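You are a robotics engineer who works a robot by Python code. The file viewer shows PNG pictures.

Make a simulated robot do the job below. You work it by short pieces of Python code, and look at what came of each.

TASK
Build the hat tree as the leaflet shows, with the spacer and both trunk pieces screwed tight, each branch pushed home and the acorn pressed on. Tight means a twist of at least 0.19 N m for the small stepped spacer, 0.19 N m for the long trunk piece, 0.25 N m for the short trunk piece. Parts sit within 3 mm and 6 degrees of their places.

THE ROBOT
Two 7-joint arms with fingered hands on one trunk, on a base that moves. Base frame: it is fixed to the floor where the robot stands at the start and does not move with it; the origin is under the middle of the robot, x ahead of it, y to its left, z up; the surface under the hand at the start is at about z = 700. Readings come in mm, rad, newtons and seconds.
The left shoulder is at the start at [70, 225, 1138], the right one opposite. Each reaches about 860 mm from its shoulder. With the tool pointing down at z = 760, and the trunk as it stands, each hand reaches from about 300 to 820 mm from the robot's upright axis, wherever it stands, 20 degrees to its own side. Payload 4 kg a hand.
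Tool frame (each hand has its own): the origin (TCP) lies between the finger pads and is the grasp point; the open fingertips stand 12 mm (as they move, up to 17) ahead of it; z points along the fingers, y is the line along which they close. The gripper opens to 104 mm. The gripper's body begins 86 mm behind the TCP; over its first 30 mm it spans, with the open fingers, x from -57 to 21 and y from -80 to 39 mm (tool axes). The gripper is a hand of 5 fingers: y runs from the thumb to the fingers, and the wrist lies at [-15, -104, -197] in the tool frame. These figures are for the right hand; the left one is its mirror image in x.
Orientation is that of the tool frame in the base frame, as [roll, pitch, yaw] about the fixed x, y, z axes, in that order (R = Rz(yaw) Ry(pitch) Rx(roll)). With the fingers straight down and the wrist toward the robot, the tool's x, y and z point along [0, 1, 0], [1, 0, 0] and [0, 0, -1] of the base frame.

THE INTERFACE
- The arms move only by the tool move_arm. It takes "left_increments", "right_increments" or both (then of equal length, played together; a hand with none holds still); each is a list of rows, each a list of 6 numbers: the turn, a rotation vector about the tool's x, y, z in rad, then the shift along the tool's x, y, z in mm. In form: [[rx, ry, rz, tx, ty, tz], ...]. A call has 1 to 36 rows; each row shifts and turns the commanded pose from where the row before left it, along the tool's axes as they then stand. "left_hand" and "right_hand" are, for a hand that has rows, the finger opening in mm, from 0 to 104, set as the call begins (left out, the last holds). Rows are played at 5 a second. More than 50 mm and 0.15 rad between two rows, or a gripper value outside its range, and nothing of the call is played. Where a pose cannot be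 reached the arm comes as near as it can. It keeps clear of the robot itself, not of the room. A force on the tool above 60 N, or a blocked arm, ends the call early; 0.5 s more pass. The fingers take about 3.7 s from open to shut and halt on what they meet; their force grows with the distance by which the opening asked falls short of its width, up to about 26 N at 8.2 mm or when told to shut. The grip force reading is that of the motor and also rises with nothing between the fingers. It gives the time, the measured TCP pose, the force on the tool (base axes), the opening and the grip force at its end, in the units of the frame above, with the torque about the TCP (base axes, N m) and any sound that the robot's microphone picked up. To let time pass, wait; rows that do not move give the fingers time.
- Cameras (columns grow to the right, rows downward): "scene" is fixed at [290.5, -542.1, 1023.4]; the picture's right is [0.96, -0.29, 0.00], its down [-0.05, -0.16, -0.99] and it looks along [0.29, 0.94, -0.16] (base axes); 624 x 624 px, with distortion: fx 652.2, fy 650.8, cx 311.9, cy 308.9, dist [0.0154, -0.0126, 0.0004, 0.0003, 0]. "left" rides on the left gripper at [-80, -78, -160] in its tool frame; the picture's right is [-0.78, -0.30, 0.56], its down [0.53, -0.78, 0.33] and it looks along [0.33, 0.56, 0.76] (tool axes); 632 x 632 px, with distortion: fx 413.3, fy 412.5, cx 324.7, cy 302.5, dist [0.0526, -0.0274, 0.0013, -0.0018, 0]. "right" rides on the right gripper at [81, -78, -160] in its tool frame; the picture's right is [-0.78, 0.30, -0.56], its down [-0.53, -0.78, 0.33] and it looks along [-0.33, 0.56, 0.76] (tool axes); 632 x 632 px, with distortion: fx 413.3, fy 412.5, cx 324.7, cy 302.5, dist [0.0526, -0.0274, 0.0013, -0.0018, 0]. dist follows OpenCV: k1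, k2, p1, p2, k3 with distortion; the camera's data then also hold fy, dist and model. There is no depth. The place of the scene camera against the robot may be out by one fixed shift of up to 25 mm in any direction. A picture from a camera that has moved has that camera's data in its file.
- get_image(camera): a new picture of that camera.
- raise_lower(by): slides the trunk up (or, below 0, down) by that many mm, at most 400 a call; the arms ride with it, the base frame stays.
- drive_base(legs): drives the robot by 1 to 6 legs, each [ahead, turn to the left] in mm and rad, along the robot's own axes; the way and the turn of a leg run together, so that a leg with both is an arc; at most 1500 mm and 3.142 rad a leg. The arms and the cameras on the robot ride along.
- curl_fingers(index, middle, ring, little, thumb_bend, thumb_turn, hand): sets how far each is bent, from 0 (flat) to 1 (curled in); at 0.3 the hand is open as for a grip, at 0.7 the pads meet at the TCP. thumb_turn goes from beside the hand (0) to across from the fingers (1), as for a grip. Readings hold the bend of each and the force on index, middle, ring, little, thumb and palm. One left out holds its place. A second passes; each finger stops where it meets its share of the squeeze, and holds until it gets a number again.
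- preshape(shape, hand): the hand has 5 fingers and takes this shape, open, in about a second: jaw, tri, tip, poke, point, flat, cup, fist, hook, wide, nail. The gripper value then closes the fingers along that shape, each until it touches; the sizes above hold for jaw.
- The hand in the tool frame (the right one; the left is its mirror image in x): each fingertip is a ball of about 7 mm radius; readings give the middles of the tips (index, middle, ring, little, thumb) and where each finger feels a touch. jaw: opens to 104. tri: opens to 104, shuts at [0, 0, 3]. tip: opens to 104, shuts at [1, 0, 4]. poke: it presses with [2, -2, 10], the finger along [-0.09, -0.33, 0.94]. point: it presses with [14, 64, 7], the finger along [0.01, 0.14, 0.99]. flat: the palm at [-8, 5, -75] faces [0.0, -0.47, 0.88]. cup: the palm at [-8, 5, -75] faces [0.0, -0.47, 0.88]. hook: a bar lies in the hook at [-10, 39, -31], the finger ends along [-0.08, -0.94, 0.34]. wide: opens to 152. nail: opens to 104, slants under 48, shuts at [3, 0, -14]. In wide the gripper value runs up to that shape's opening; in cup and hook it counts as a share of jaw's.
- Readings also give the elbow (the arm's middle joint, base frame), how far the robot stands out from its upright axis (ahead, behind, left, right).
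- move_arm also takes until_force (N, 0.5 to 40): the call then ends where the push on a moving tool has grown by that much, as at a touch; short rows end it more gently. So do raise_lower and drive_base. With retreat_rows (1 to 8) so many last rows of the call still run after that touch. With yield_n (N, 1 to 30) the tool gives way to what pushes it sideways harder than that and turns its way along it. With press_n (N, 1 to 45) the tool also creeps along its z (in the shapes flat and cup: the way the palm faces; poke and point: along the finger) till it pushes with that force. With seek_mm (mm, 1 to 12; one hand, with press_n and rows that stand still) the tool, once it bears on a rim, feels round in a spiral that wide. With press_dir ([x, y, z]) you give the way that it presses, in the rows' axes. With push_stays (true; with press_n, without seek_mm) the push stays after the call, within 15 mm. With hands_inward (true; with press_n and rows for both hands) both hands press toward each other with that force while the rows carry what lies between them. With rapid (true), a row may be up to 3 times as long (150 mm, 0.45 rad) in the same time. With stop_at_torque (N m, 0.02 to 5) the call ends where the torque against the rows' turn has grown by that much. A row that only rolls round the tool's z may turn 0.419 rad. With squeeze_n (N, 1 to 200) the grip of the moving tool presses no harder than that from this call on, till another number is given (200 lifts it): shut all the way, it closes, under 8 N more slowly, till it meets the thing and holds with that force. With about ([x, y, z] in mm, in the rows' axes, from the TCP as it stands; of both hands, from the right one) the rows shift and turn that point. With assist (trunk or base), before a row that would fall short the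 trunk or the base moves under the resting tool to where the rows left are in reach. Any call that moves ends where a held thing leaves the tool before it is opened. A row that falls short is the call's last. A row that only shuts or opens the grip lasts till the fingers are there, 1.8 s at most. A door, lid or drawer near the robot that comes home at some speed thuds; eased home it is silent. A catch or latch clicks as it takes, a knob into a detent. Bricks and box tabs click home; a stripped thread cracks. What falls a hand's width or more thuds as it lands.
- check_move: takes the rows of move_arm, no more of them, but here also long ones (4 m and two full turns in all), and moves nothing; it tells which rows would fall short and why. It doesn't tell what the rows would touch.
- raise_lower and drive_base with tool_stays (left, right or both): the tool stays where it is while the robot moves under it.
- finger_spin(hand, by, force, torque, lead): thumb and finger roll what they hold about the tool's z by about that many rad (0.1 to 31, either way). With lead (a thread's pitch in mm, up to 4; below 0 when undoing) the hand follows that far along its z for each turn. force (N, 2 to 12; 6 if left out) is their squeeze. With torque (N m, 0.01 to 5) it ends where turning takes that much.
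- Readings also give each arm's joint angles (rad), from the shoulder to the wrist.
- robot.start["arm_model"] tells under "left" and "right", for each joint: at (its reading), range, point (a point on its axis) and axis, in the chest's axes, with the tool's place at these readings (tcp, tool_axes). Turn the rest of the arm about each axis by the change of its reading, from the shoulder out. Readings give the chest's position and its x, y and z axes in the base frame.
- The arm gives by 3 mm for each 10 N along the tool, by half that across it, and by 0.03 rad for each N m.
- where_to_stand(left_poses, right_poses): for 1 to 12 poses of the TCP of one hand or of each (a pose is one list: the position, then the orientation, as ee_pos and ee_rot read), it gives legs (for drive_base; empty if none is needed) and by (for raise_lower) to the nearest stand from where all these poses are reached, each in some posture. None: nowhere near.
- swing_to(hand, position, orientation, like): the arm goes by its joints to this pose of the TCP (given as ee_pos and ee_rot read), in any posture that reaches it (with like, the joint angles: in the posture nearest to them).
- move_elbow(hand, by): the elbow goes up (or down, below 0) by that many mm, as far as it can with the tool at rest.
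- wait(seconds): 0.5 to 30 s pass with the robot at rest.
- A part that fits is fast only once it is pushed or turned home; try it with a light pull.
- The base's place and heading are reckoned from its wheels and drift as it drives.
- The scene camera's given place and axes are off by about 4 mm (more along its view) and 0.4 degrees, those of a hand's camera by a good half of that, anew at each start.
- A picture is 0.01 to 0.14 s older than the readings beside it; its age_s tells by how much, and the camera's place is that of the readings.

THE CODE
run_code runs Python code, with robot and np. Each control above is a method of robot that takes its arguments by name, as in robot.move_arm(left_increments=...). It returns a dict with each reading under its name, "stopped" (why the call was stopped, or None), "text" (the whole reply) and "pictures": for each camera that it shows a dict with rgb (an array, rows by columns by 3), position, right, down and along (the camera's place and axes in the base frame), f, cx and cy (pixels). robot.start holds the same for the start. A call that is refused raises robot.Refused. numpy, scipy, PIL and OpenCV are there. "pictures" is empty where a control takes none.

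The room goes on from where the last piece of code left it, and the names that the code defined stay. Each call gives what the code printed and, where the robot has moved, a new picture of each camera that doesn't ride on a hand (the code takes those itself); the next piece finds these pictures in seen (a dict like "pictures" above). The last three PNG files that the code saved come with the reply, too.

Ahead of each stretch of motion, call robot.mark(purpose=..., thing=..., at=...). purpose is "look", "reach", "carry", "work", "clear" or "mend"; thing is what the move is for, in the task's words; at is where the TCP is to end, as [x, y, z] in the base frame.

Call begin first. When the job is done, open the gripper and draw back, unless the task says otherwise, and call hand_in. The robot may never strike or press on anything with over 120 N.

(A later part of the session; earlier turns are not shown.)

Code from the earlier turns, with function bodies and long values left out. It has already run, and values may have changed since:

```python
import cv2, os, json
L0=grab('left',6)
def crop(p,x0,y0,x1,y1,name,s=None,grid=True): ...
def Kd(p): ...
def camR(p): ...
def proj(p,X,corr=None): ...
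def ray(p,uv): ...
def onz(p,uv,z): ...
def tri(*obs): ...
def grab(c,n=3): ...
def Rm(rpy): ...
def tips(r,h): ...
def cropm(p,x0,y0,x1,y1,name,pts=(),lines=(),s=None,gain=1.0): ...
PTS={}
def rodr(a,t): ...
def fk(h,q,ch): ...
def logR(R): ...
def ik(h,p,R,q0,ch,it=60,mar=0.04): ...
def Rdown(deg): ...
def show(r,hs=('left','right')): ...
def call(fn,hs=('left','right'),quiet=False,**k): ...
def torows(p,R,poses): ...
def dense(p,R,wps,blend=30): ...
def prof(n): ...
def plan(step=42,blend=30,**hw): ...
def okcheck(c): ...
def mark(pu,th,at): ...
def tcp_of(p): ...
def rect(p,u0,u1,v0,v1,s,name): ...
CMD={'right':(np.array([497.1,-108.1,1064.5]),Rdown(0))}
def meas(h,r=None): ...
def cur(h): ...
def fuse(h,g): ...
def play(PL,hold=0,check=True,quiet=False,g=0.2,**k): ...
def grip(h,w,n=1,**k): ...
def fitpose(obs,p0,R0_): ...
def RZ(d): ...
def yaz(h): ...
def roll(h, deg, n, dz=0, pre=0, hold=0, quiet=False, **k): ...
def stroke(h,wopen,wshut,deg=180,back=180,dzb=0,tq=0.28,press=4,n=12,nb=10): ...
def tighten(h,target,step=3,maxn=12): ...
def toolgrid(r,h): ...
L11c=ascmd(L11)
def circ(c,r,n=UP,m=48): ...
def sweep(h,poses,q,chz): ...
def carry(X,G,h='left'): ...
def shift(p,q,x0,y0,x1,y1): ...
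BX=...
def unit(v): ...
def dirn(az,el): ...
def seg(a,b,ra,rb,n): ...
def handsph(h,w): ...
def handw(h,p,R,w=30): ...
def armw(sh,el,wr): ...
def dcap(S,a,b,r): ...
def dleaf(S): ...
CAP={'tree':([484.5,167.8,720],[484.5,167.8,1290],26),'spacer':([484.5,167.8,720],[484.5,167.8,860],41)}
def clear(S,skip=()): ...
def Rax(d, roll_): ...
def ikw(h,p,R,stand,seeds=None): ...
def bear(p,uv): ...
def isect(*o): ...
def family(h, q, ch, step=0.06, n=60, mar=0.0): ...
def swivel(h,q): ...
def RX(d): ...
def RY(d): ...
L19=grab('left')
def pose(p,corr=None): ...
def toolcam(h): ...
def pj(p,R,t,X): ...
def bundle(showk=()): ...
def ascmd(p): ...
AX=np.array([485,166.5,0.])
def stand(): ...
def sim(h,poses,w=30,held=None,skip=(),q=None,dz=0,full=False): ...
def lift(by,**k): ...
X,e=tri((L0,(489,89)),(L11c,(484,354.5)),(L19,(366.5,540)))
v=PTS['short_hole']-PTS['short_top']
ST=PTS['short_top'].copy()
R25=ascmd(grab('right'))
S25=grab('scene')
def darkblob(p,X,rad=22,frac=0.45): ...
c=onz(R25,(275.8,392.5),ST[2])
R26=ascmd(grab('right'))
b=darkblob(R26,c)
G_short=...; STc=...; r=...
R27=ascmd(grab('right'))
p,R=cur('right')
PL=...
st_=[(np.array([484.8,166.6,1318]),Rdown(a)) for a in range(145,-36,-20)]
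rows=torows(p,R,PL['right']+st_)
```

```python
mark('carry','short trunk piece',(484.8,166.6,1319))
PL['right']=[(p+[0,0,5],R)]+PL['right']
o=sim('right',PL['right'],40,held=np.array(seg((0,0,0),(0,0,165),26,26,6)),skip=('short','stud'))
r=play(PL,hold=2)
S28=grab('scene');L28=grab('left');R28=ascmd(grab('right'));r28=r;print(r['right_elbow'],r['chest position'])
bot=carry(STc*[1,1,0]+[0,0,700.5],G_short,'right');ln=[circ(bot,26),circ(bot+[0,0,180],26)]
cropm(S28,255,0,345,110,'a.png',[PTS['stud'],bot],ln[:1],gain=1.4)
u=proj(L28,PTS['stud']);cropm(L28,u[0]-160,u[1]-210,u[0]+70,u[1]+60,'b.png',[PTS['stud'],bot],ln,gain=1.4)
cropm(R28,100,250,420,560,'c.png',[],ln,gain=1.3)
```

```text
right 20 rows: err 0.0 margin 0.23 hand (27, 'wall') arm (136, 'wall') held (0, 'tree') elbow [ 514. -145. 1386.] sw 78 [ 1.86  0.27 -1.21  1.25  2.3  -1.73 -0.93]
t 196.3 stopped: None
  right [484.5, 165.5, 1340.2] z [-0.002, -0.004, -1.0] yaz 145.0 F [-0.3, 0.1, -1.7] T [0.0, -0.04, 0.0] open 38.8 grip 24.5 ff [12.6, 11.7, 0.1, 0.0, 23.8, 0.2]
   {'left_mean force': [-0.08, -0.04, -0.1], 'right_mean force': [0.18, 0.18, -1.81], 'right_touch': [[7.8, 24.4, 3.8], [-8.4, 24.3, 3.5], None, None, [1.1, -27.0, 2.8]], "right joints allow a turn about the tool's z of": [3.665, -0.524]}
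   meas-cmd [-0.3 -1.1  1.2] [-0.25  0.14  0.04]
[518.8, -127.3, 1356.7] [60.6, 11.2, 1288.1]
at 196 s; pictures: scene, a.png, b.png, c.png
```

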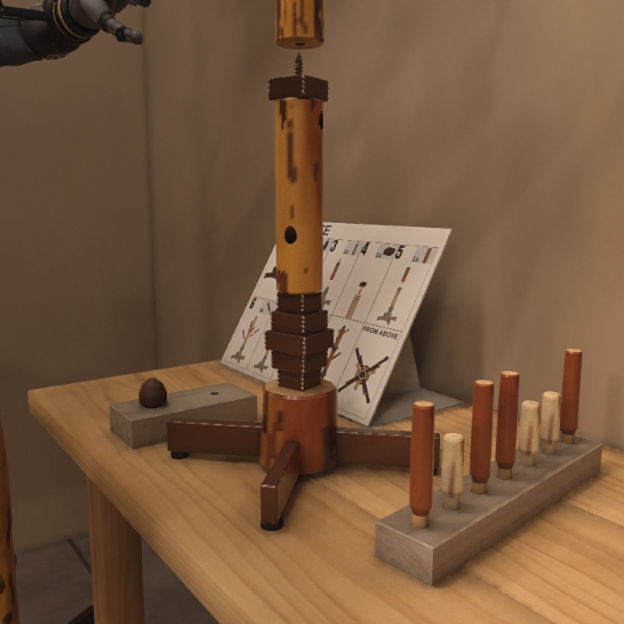

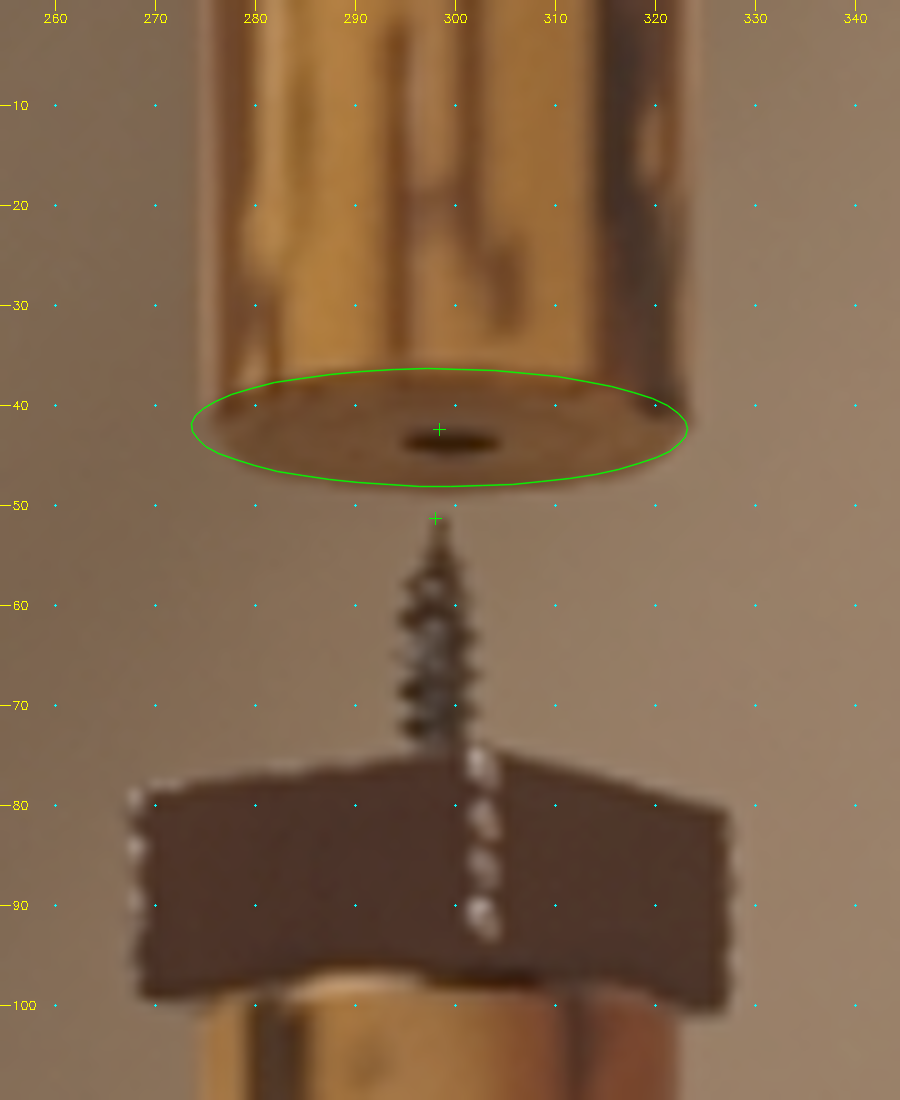

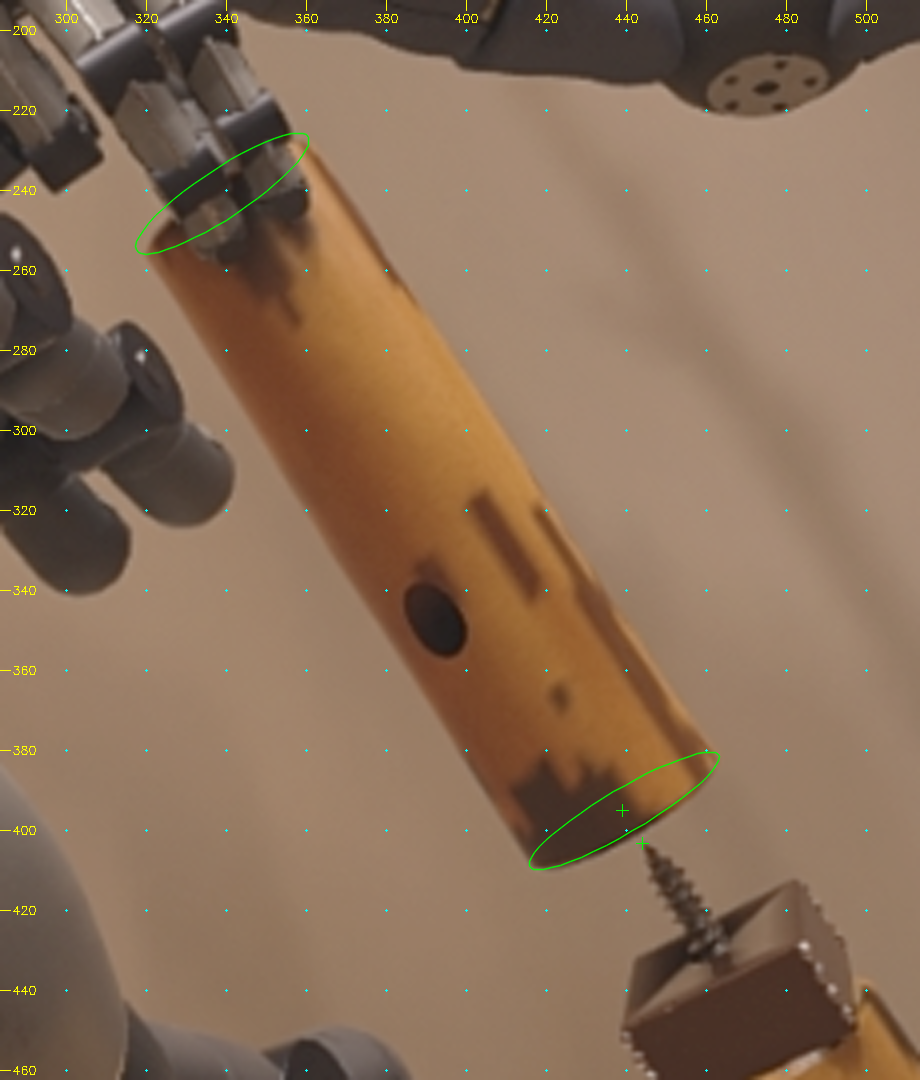

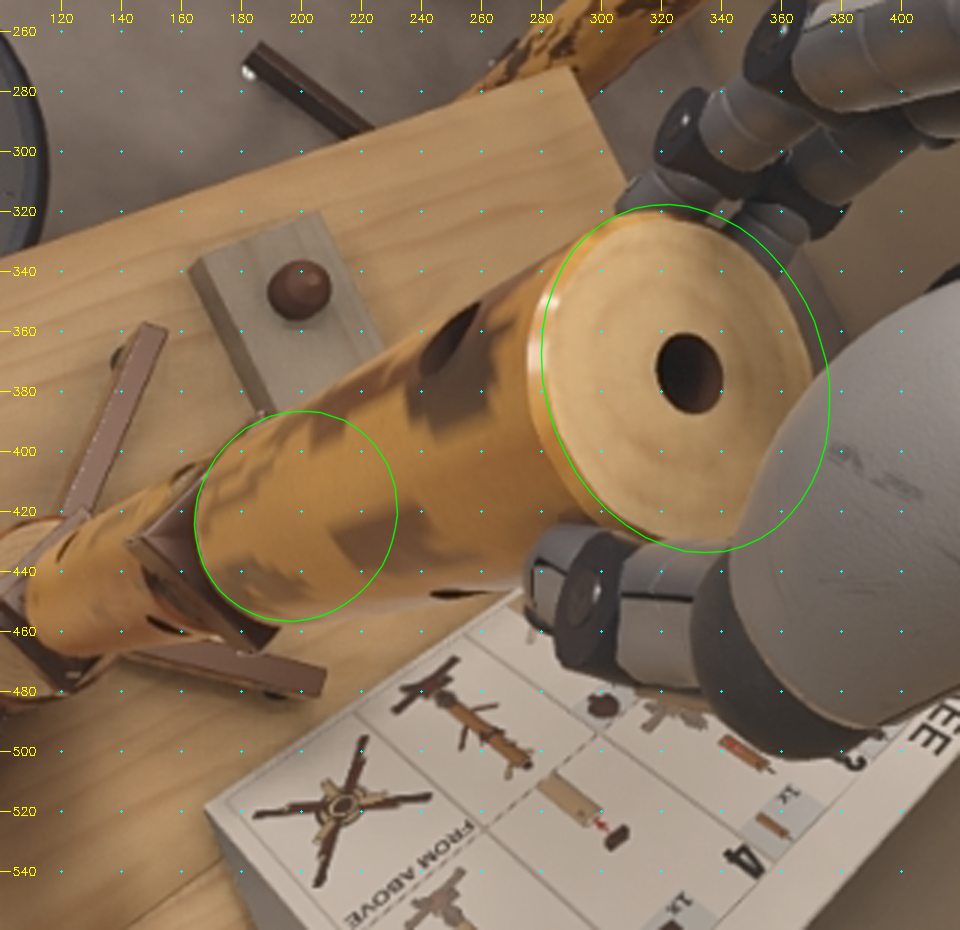

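```python
def oncyl(p,uv,c=None,rad=26):
    c=AX if c is None else c;o,v=ray(p,uv);d=(o-c)[:2];a=v[:2]@v[:2];b=d@v[:2];t=(-b-np.sqrt(max(b*b-a*(d@d-rad*rad),0)))/a;X=o+t*v
    return np.degrees(np.arctan2(*(X-c)[1::-1]))%360,X[2]
print('s3',oncyl(L28,(392.3,347.3)),bot)
r=roll('right',112,8,dz=3,hold=1)
S29=grab('scene');L29=grab('left');r29=r;print(r['right_elbow'])
bot=carry(STc*[1,1,0]+[0,0,700.5],G_short,'right');ln=[circ(bot,26),circ(bot+[0,0,180],26)]
cropm(S29,255,0,345,110,'a.png',[PTS['stud'],bot],ln[:1],gain=1.4)
u=proj(L29,PTS['stud']);cropm(L29,u[0]-60,u[1]-60,u[0]+60,u[1]+60,'b.png',[PTS['stud'],bot],ln,gain=1.4)
cropm(L29,u[0]-160,u[1]-210,u[0]+70,u[1]+60,'c.png',[PTS['stud'],bot],ln,gain=1.4)
```

```text
s3 (np.float64(113.55959573680153), np.float64(1230.6775475065544)) [ 484.96  166.07 1168.56]
t 198.5 stopped: None
  right [486.3, 166.6, 1336.9] z [0.004, -0.006, -1.0] yaz 33.1 F [0.5, 0.1, -0.9] T [-0.01, -0.01, -0.04] open 38.8 grip 24.4 ff [12.6, 11.8, 0.0, 0.0, 23.8, 0.1]
   {'right_touch': [[7.9, 23.9, 4.0], [-6.4, 23.6, 3.9], None, None, [0.9, -25.7, 3.0]], "right joints allow a turn about the tool's z of": [1.745, -2.618]}
[486.7, -191.2, 1457.4]
at 198 s; pictures: scene, a.png, b.png, c.png
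```

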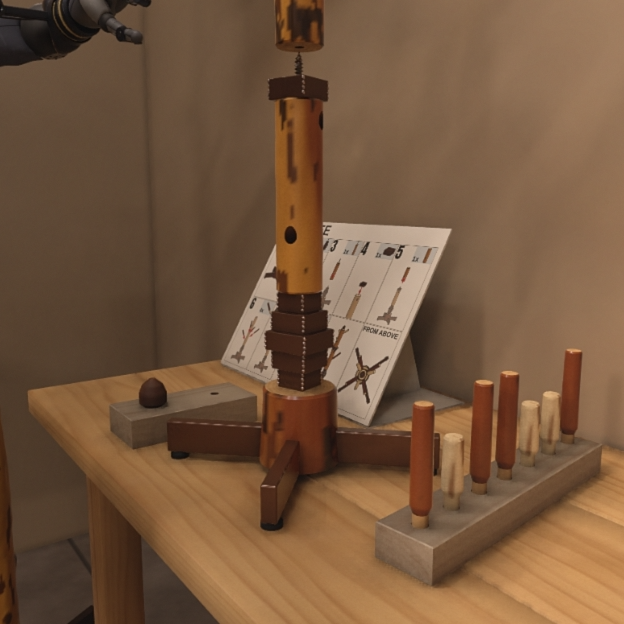

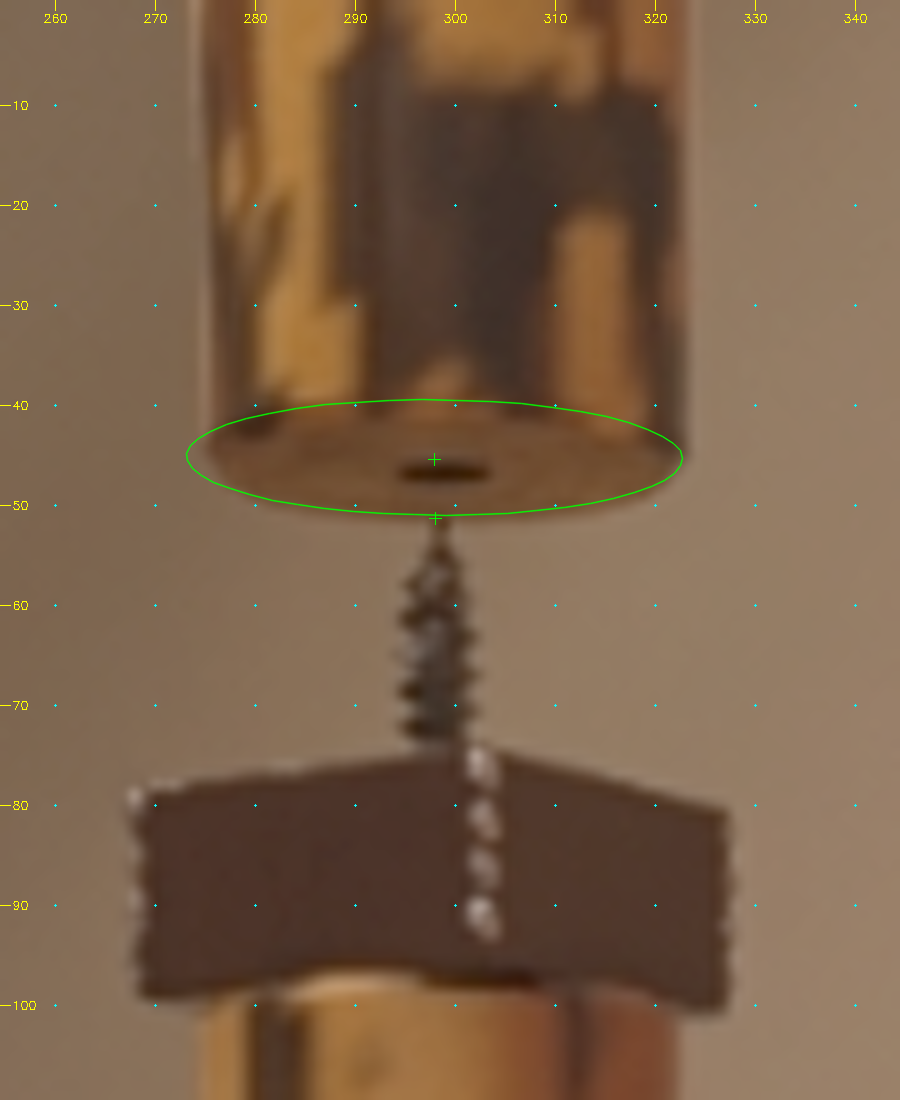

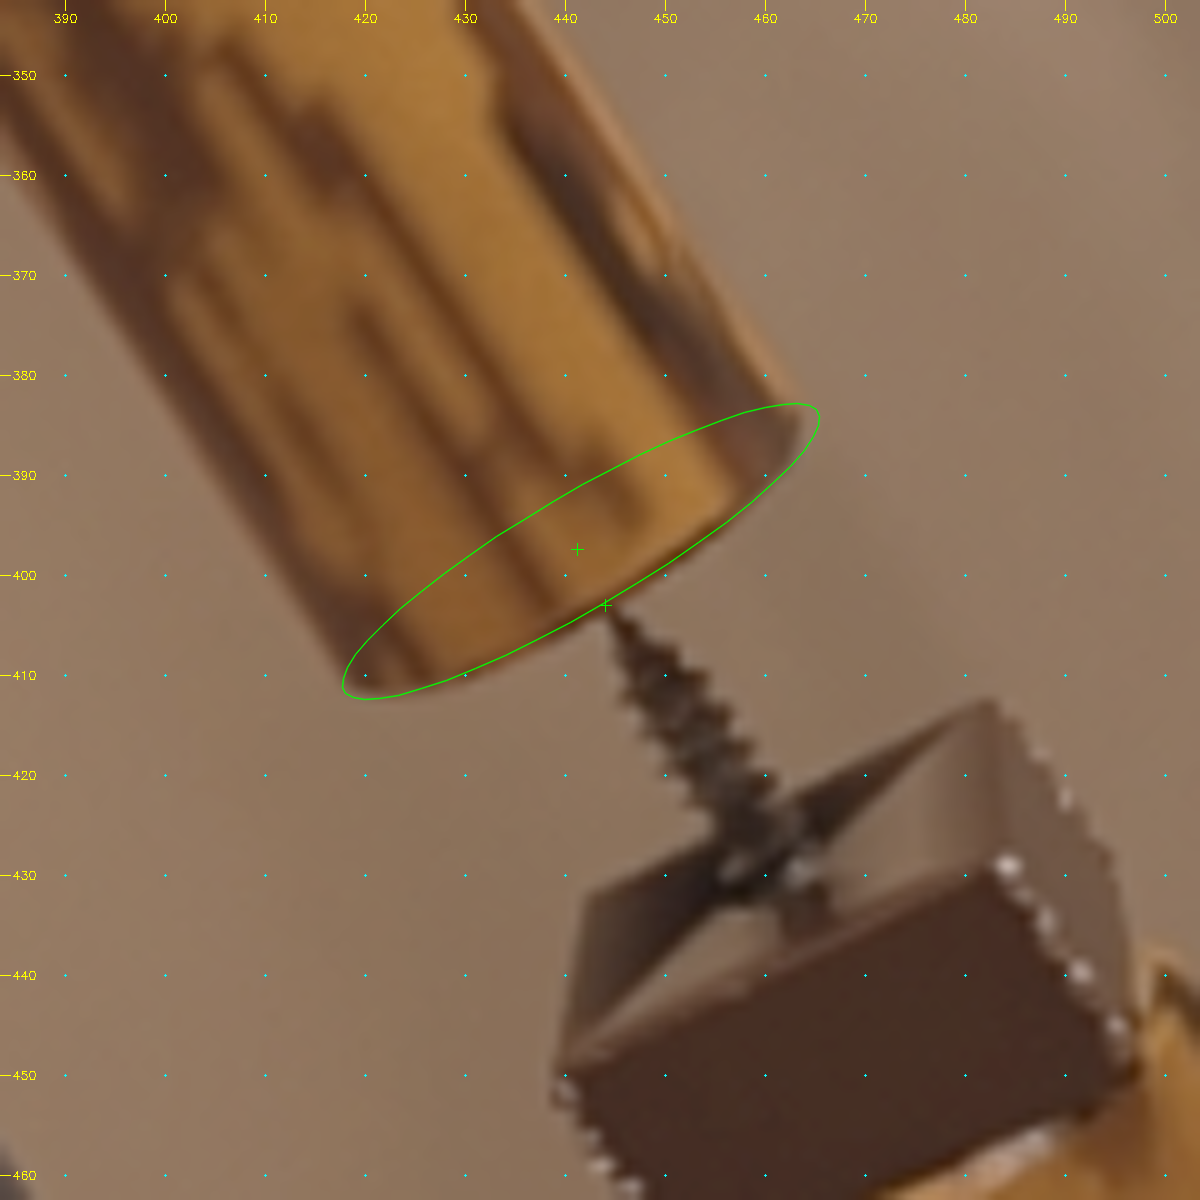

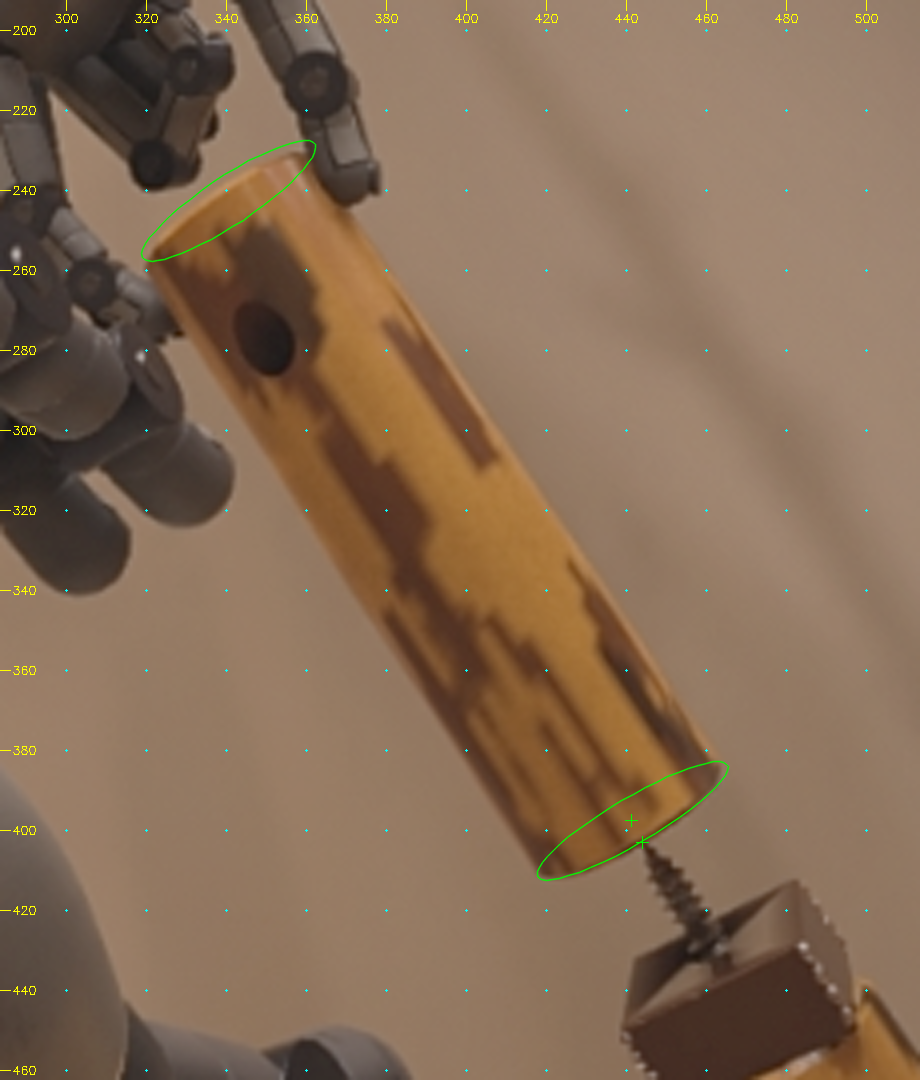

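```python
p,R=cur('right');d=np.array([-0.7,-0.1,0])
r=play(plan(right=[(p+d-[0,0,4],R),(p+d-[0,0,28],R)],step=3,blend=2),until_force=6)
S30=grab('scene')
CMD['right']=(np.r_[(p+d)[:2],meas('right')[0][2]],R)
if meas('right')[0][2]<1324:
    mark('work','short trunk piece',(484.2,166.5,1304))
    r=roll('right',72,7,press_n=4,stop_at_torque=0.22)
S31=grab('scene');L31=grab('left')
cropm(S30,255,0,345,110,'a.png',gain=1.4);cropm(S31,255,0,345,110,'b.png',gain=1.4)
print(shift(S30,S31,278,10,320,62),shift(S29,S31,266,74,330,104))
```

```text
t 201.0 stopped: stopped in row 10 (right hand): the force on the tool changed by as much as was asked; the commanded pose now lies on the row's line, as far along as the tool got
  right [484.4, 166.2, 1317.8] z [0.007, 0.002, -1.0] yaz 33.1 F [1.8, -1.0, -0.4] T [0.01, -0.01, 0.02] open 38.8 grip 25.2 ff [12.7, 12.3, 0.0, 0.0, 24.0, 0.1]
   {'right_touch': [[7.6, 24.0, 4.5], [-7.1, 23.7, 3.9], None, None, [0.7, -25.9, 2.7]], "right joints allow a turn about the tool's z of": [1.92, -2.618], 'stopped in row 10 (right hand)': "the force on the tool changed by as much as was asked; the commanded pose now lies on the row's line, as far along as the tool got"}
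   meas-cmd [ 0.36 -0.08  9.56] [ 0.19 -0.45  0.12]
t 202.8 stopped: None
  right [485.7, 166.5, 1317.8] z [0.004, -0.005, -1.0] yaz -39.1 F [0.0, -0.7, 2.2] T [-0.01, -0.02, 0.03] open 38.7 grip 24.5 ff [12.6, 13.0, 0.1, 0.0, 24.3, 0.1]
   {'right_touch': [[9.1, 23.9, 3.5], [-8.1, 23.4, 3.8], None, None, [0.9, -25.8, 3.1]], "right joints allow a turn about the tool's z of": [0.698, -4.014]}
(array([-0.01,  5.37]), 0.479) (array([-0.21, -0.  ]), 0.989)
at 203 s; pictures: scene, a.png, b.png
```

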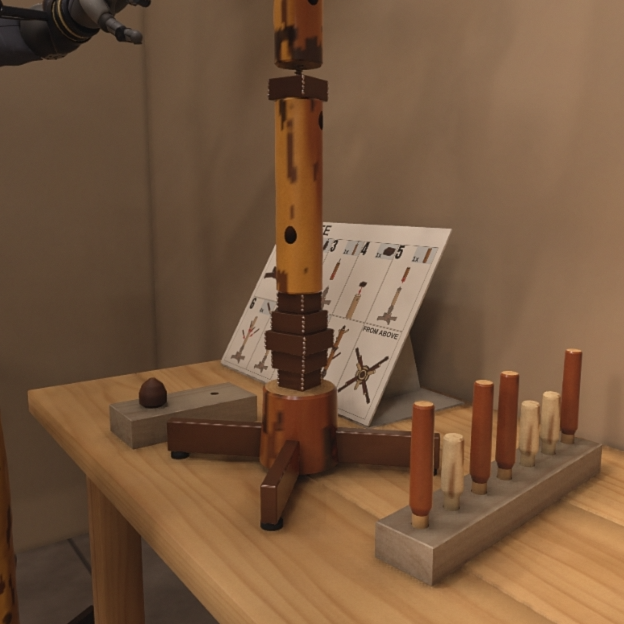

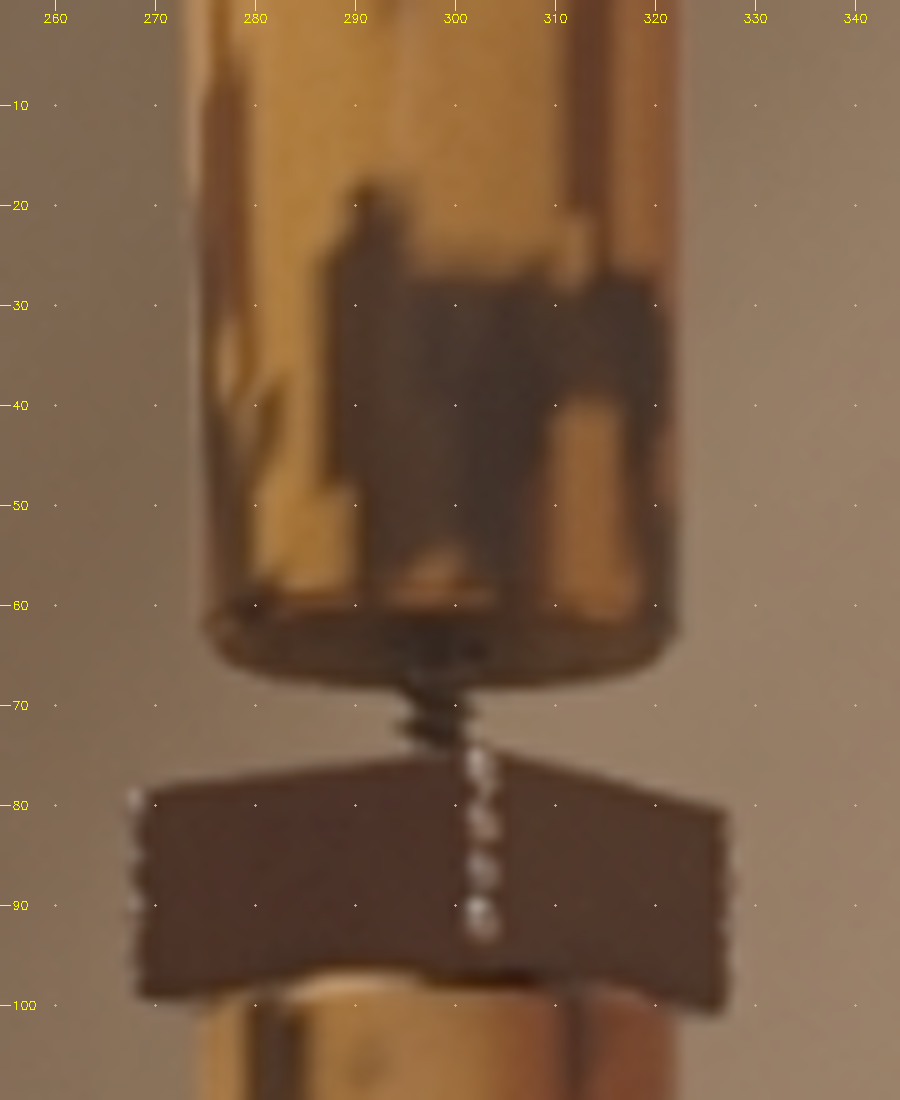

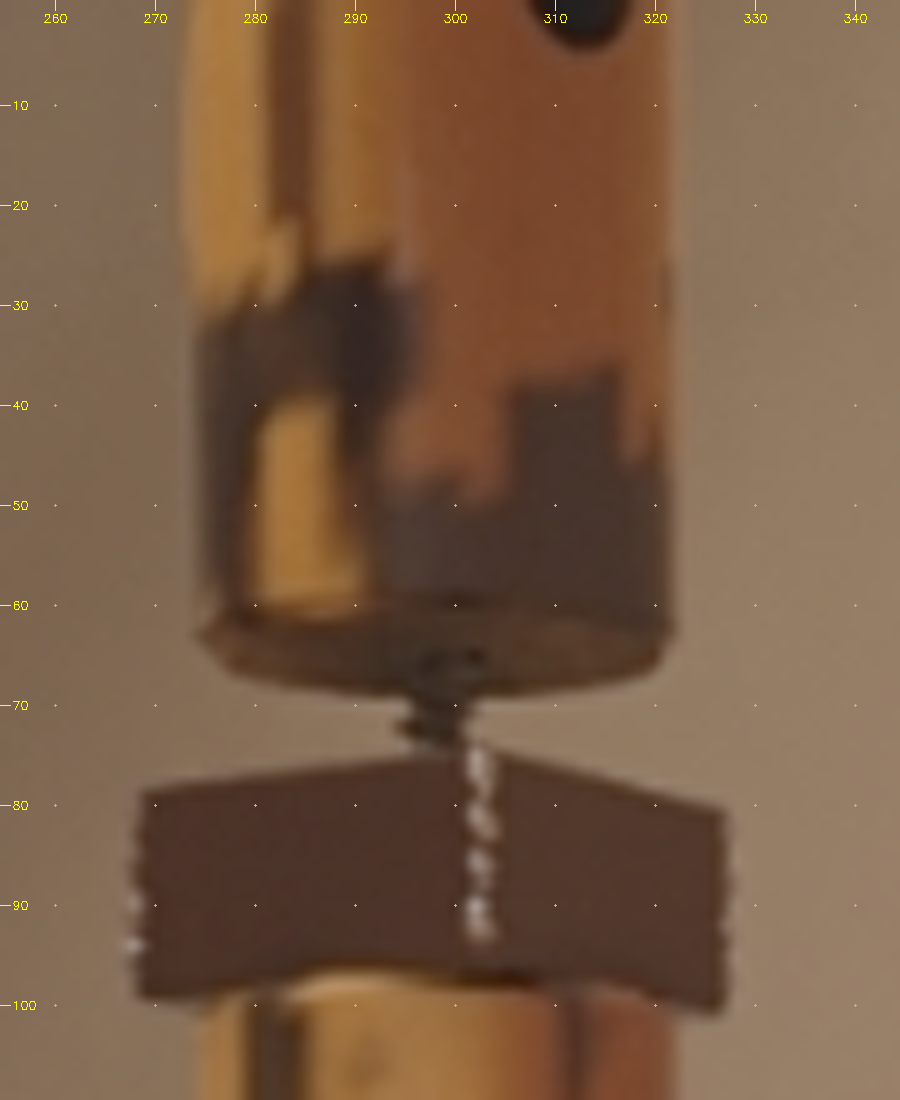

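```python
SS=[];LS_=[];RS_=[]
for dzb in (0.5,-1.5):
    r=stroke('right',58,31,dzb=dzb,tq=0.2,n=12)
    SS.append(grab('scene'));LS_.append(grab('left'));RS_.append(grab('right'));print(r['right_elbow'],r['chest position'])
    if r['stopped']: break
cropm(SS[-1],255,0,345,110,'a.png',gain=1.4)
BX['collar']=(266,74,330,104)
for k,b in BX.items(): print(k,shift(S25,SS[-1],*b))
```

```text
back [483.3, 168.3, 1315.0] 141.2 [-1.2, -0.2, 0.4] None
 grip 38.0 [2.2, 0.0, 1.0] [-0.01, 0.02, 0.01] [11.5, 11.2, 0.0, 0.0, 23.6, 0.0] [[8.1, 24.4, 3.7], [-7.6, 23.1, 3.5], None, None, [0.4, -27.4, 3.1]]
t 211.0 stopped: None
  right [483.9, 166.2, 1314.5] z [0.005, 0.001, -1.0] yaz -39.0 F [1.3, -2.6, 4.3] T [0.0, -0.03, 0.01] open 38.4 grip 23.8 ff [13.4, 12.3, 0.1, 0.0, 21.9, 0.0]
   {'right_touch': [[8.3, 23.9, 3.9], [-7.8, 23.2, 4.0], None, None, [0.6, -26.2, 3.3]], "right joints allow a turn about the tool's z of": [0.698, -4.014]}
[424.8, -86.1, 1512.7] [59.5, 8.3, 1288.2]
 back [483.1, 168.8, 1312.9] 141.1 [0.6, 0.1, -0.5] None
 grip 40.9 [1.9, -0.9, 1.1] [-0.07, -0.05, 0.04] [11.5, 11.8, 0.0, 0.0, 24.6, 0.0] [[7.6, 23.8, 2.4], [-7.7, 23.9, 3.2], None, None, [-0.4, -26.8, 3.2]]
t 218.7 stopped: None
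  right [483.5, 165.5, 1312.0] z [0.007, 0.001, -1.0] yaz -38.8 F [0.1, -2.0, 2.3] T [0.01, 0.02, 0.02] open 39.7 grip 25.9 ff [13.6, 12.2, 0.0, 0.0, 24.5, 0.0]
   {'right_touch': [[8.3, 24.2, 3.0], [-8.0, 24.0, 4.7], None, None, [0.6, -25.3, 2.3]], "right joints allow a turn about the tool's z of": [0.698, -4.014]}
[435.0, -88.6, 1501.4] [59.8, 9.3, 1288.2]
foot (array([ 0.01, -0.01]), 0.997)
footL (array([-0.01, -0.  ]), 0.999)
hub (array([ 0.02, -0.01]), 0.998)
spedge (array([-0.08, -0.03]), 0.997)
hole (array([-0.12, -0.06]), 0.997)
collar (array([-0.19,  0.08]), 0.972)
at 219 s; pictures: scene, a.png
```

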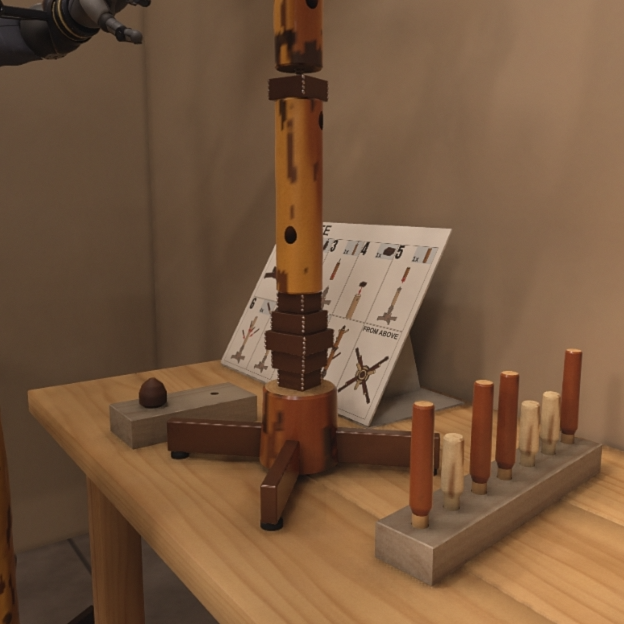

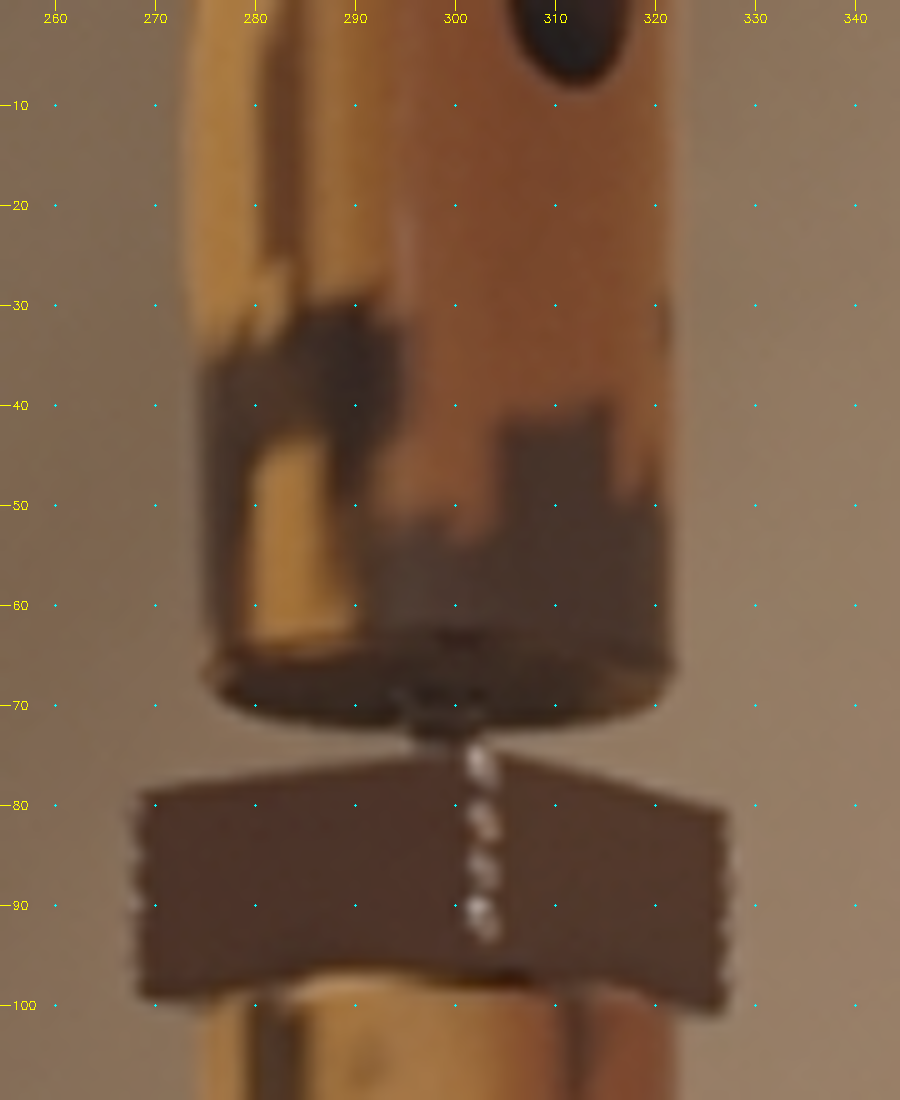

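```python
for n in (12,12,12,12,15,28):
    r=stroke('right',58,31,dzb=-1.9,tq=0.17,n=n)
    SS.append(grab('scene'));LS_.append(grab('left'));RS_.append(grab('right'))
    if r['stopped'] or abs(r['right_wrist_torque'][2])>0.15: break
cropm(SS[-1],255,0,345,130,'a.png',gain=1.4)
cropm(LS_[-1],290,220,632,632,'b.png',gain=1.4)
for k,b in BX.items(): print(k,shift(S25,SS[-1],*b))
```

```text
back [484.3, 167.1, 1311.4] 141.0 [-0.4, -0.3, 0.7] None
 grip 40.0 [1.7, -1.4, 0.6] [-0.01, 0.0, -0.03] [11.8, 11.3, 0.1, 0.0, 24.1, 0.1] [[8.2, 23.8, 4.1], [-7.2, 22.6, 3.9], None, None, [0.7, -26.3, 3.7]]
t 226.6 stopped: None
  right [484.2, 166.0, 1307.5] z [0.001, 0.0, -1.0] yaz -38.9 F [0.6, -3.1, 1.6] T [-0.01, 0.02, 0.03] open 38.9 grip 25.0 ff [13.6, 12.4, 0.0, 0.1, 23.1, 0.0]
   {'right_touch': [[8.9, 24.2, 3.5], [-7.1, 24.0, 4.4], None, None, [0.7, -26.4, 3.0]], "right joints allow a turn about the tool's z of": [0.698, -4.014]}
 back [483.3, 168.6, 1308.8] 141.0 [-0.1, -0.3, 0.2] None
 grip 39.5 [2.0, -1.2, 0.7] [-0.03, -0.03, 0.01] [12.4, 12.1, 0.0, 0.0, 26.0, 0.0] [[8.0, 24.3, 3.7], [-6.6, 22.9, 2.5], None, None, [1.7, -26.1, 2.6]]
t 234.1 stopped: None
  right [483.3, 167.4, 1306.7] z [0.004, -0.004, -1.0] yaz -39.1 F [1.6, -4.1, 4.4] T [-0.01, -0.08, 0.03] open 39.1 grip 24.9 ff [13.8, 12.8, 0.0, 0.1, 23.0, 0.0]
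   {'right_touch': [[7.6, 24.6, 4.3], [-7.9, 23.5, 4.0], None, None, [1.3, -26.5, 3.6]], "right joints allow a turn about the tool's z of": [0.698, -4.014]}
 back [482.0, 169.1, 1306.5] 141.0 [0.6, -0.2, 1.0] None
 grip 40.5 [1.9, -0.6, -0.3] [-0.02, 0.0, 0.07] [12.6, 10.5, 0.0, 0.0, 25.8, 0.0] [[8.1, 23.4, 3.8], [-7.6, 22.5, 3.1], None, None, [-0.7, -26.2, 3.0]]
t 241.6 stopped: None
  right [482.7, 166.4, 1303.2] z [0.005, 0.002, -1.0] yaz -39.3 F [1.0, -4.6, 4.4] T [-0.07, -0.01, 0.02] open 38.3 grip 23.7 ff [13.7, 12.2, 0.1, 0.0, 22.9, 0.0]
   {'right_touch': [[9.0, 24.3, 4.1], [-6.9, 22.6, 2.9], None, None, [0.3, -26.2, 2.6]], "right joints allow a turn about the tool's z of": [0.698, -4.189]}
 back [483.1, 169.1, 1303.6] 141.2 [-0.8, 0.1, -0.4] None
 grip 41.2 [2.6, -1.3, 0.4] [-0.04, -0.06, -0.02] [12.0, 12.2, 0.1, 0.0, 26.1, 0.0] [[8.3, 24.8, 3.8], [-7.2, 24.7, 3.1], None, None, [-0.4, -25.7, 3.1]]
t 249.0 stopped: None
  right [482.3, 166.7, 1300.3] z [0.007, -0.005, -1.0] yaz -39.3 F [0.8, -4.0, 5.0] T [-0.04, 0.02, 0.06] open 39.1 grip 25.0 ff [13.9, 13.4, 0.0, 0.0, 24.3, 0.0]
   {'right_touch': [[8.5, 25.3, 3.6], [-7.6, 24.0, 4.5], None, None, [0.3, -25.0, 3.5]], "right joints allow a turn about the tool's z of": [0.698, -4.014]}
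 back [483.1, 168.7, 1301.6] 141.1 [0.4, -0.3, 0.0] None
 grip 40.3 [1.3, -0.6, 1.3] [0.0, 0.02, -0.03] [11.8, 11.5, 0.0, 0.0, 25.0, 0.0] [[8.3, 23.3, 3.7], [-6.8, 22.8, 2.6], None, None, [-0.2, -26.4, 2.5]]
t 256.9 stopped: None
  right [483.3, 165.6, 1298.4] z [0.006, -0.003, -1.0] yaz -39.2 F [0.1, -5.3, 4.3] T [-0.02, -0.02, 0.05] open 38.9 grip 24.7 ff [13.5, 12.9, 0.0, 0.0, 23.2, 0.0]
   {'right_touch': [[8.9, 24.3, 4.3], [-6.8, 24.7, 3.2], None, None, [0.1, -25.9, 3.6]], "right joints allow a turn about the tool's z of": [0.698, -4.014]}
 back [482.5, 168.3, 1298.5] 141.1 [-0.2, 0.1, -0.1] None
 grip 40.6 [1.5, -2.0, 1.7] [-0.01, -0.04, -0.03] [12.0, 10.1, 0.0, 0.0, 24.9, 0.1] [[8.9, 24.0, 4.2], [-6.9, 23.1, 2.1], None, None, [-0.5, -26.0, 2.4]]
t 266.1 stopped: stopped in row 21 (right hand): the torque grew by the amount asked; the commanded pose is now the measured one
  right [485.2, 166.6, 1296.7] z [-0.001, 0.003, -1.0] yaz 14.6 F [0.3, -1.4, 0.7] T [0.0, 0.03, 0.25] open 39.1 grip 24.7 ff [13.0, 10.4, 0.0, 0.1, 23.9, 0.0]
   {'right_touch': [[9.0, 24.5, 3.7], [-7.3, 23.1, 4.6], None, None, [-0.6, -25.6, 3.4]], "right joints allow a turn about the tool's z of": [1.571, -3.142], 'stopped in row 21 (right hand)': 'the torque grew by the amount asked; the commanded pose is now the measured one'}
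foot (array([-0.01,  0.  ]), 0.997)
footL (array([-0.03,  0.  ]), 0.999)
hub (array([-0.03,  0.01]), 0.998)
spedge (array([-0.47,  0.14]), 0.97)
hole (array([-0.57, -0.11]), 0.995)
collar (array([-0.5 ,  0.13]), 0.811)
at 266 s; pictures: scene, a.png, b.png
```

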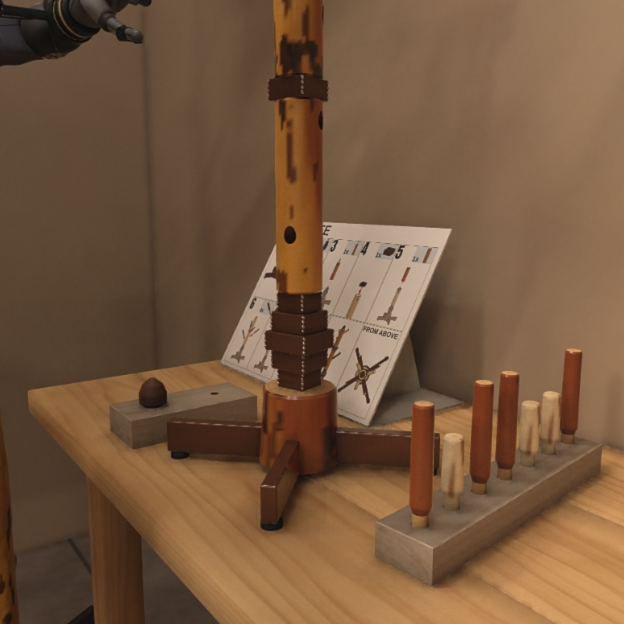

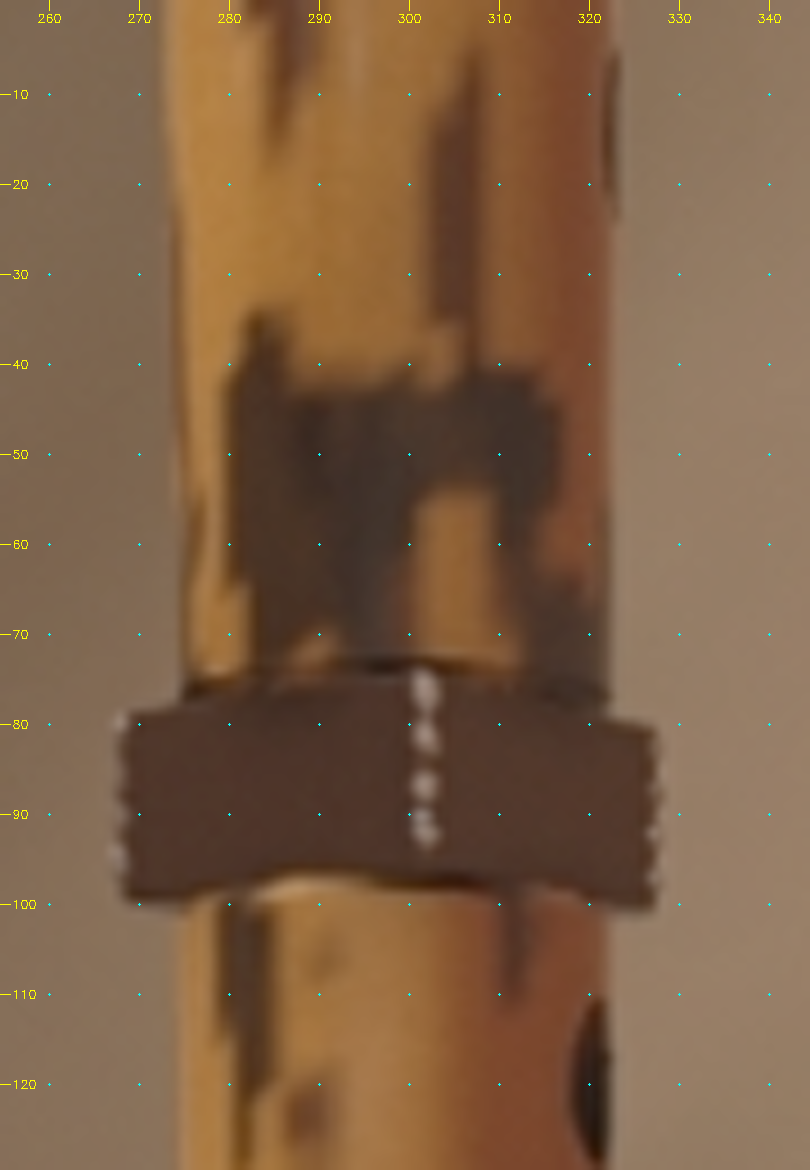

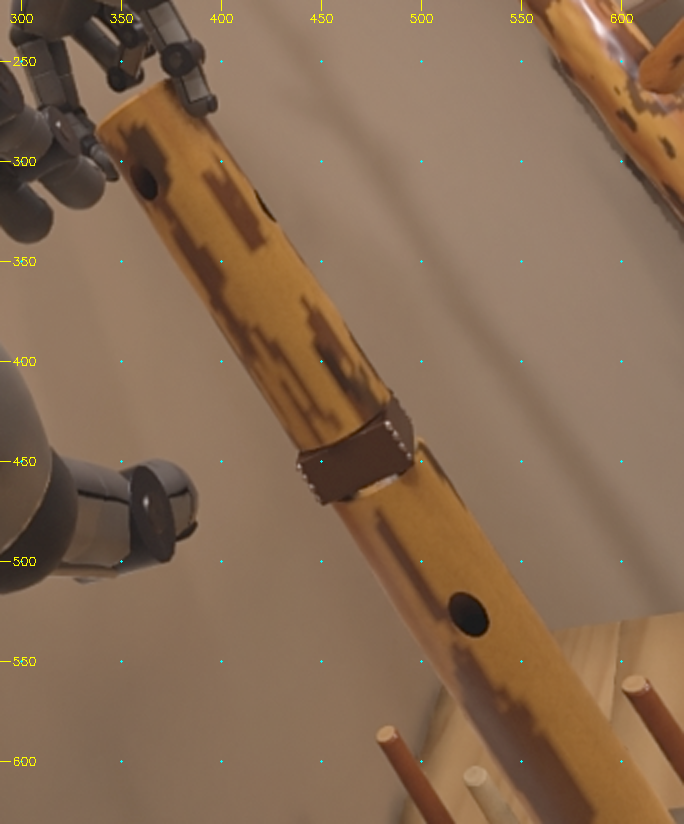

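```python
CMD['right']=(np.array([484.8,166.5,1296.8]),meas('right')[1])
r=tighten('right',0.33,step=2.5,maxn=4)
S32=grab('scene');L32=grab('left');R32=grab('right');r32=r
BX['shortpat']=(280,30,318,70)
for k,b in BX.items(): print(k,shift(SS[-1],S32,*b))
cropm(R32,0,0,632,632,'a.png',gain=1.3,s=2)
```

```text
12.1 [0.03, -0.08, 0.27] [2.5, -3.3, 0.4] [12.9, 12.8, 0.1, 0.1, 25.6, 0.0] None []
9.6 [0.02, -0.05, 0.37] [2.5, -3.3, 1.9] [12.7, 12.0, 0.1, 0.0, 25.0, 0.0] None []
foot (array([-0.01, -0.01]), 0.999)
footL (array([ 0.02, -0.01]), 0.999)
hub (array([ 0.  , -0.01]), 0.999)
spedge (array([-0.66, -0.04]), 0.945)
hole (array([-0.89,  0.01]), 0.997)
collar (array([-0.5 ,  0.07]), 0.949)
shortpat (array([-1.09,  0.1 ]), 0.995)
at 267 s; pictures: scene, a.png
```

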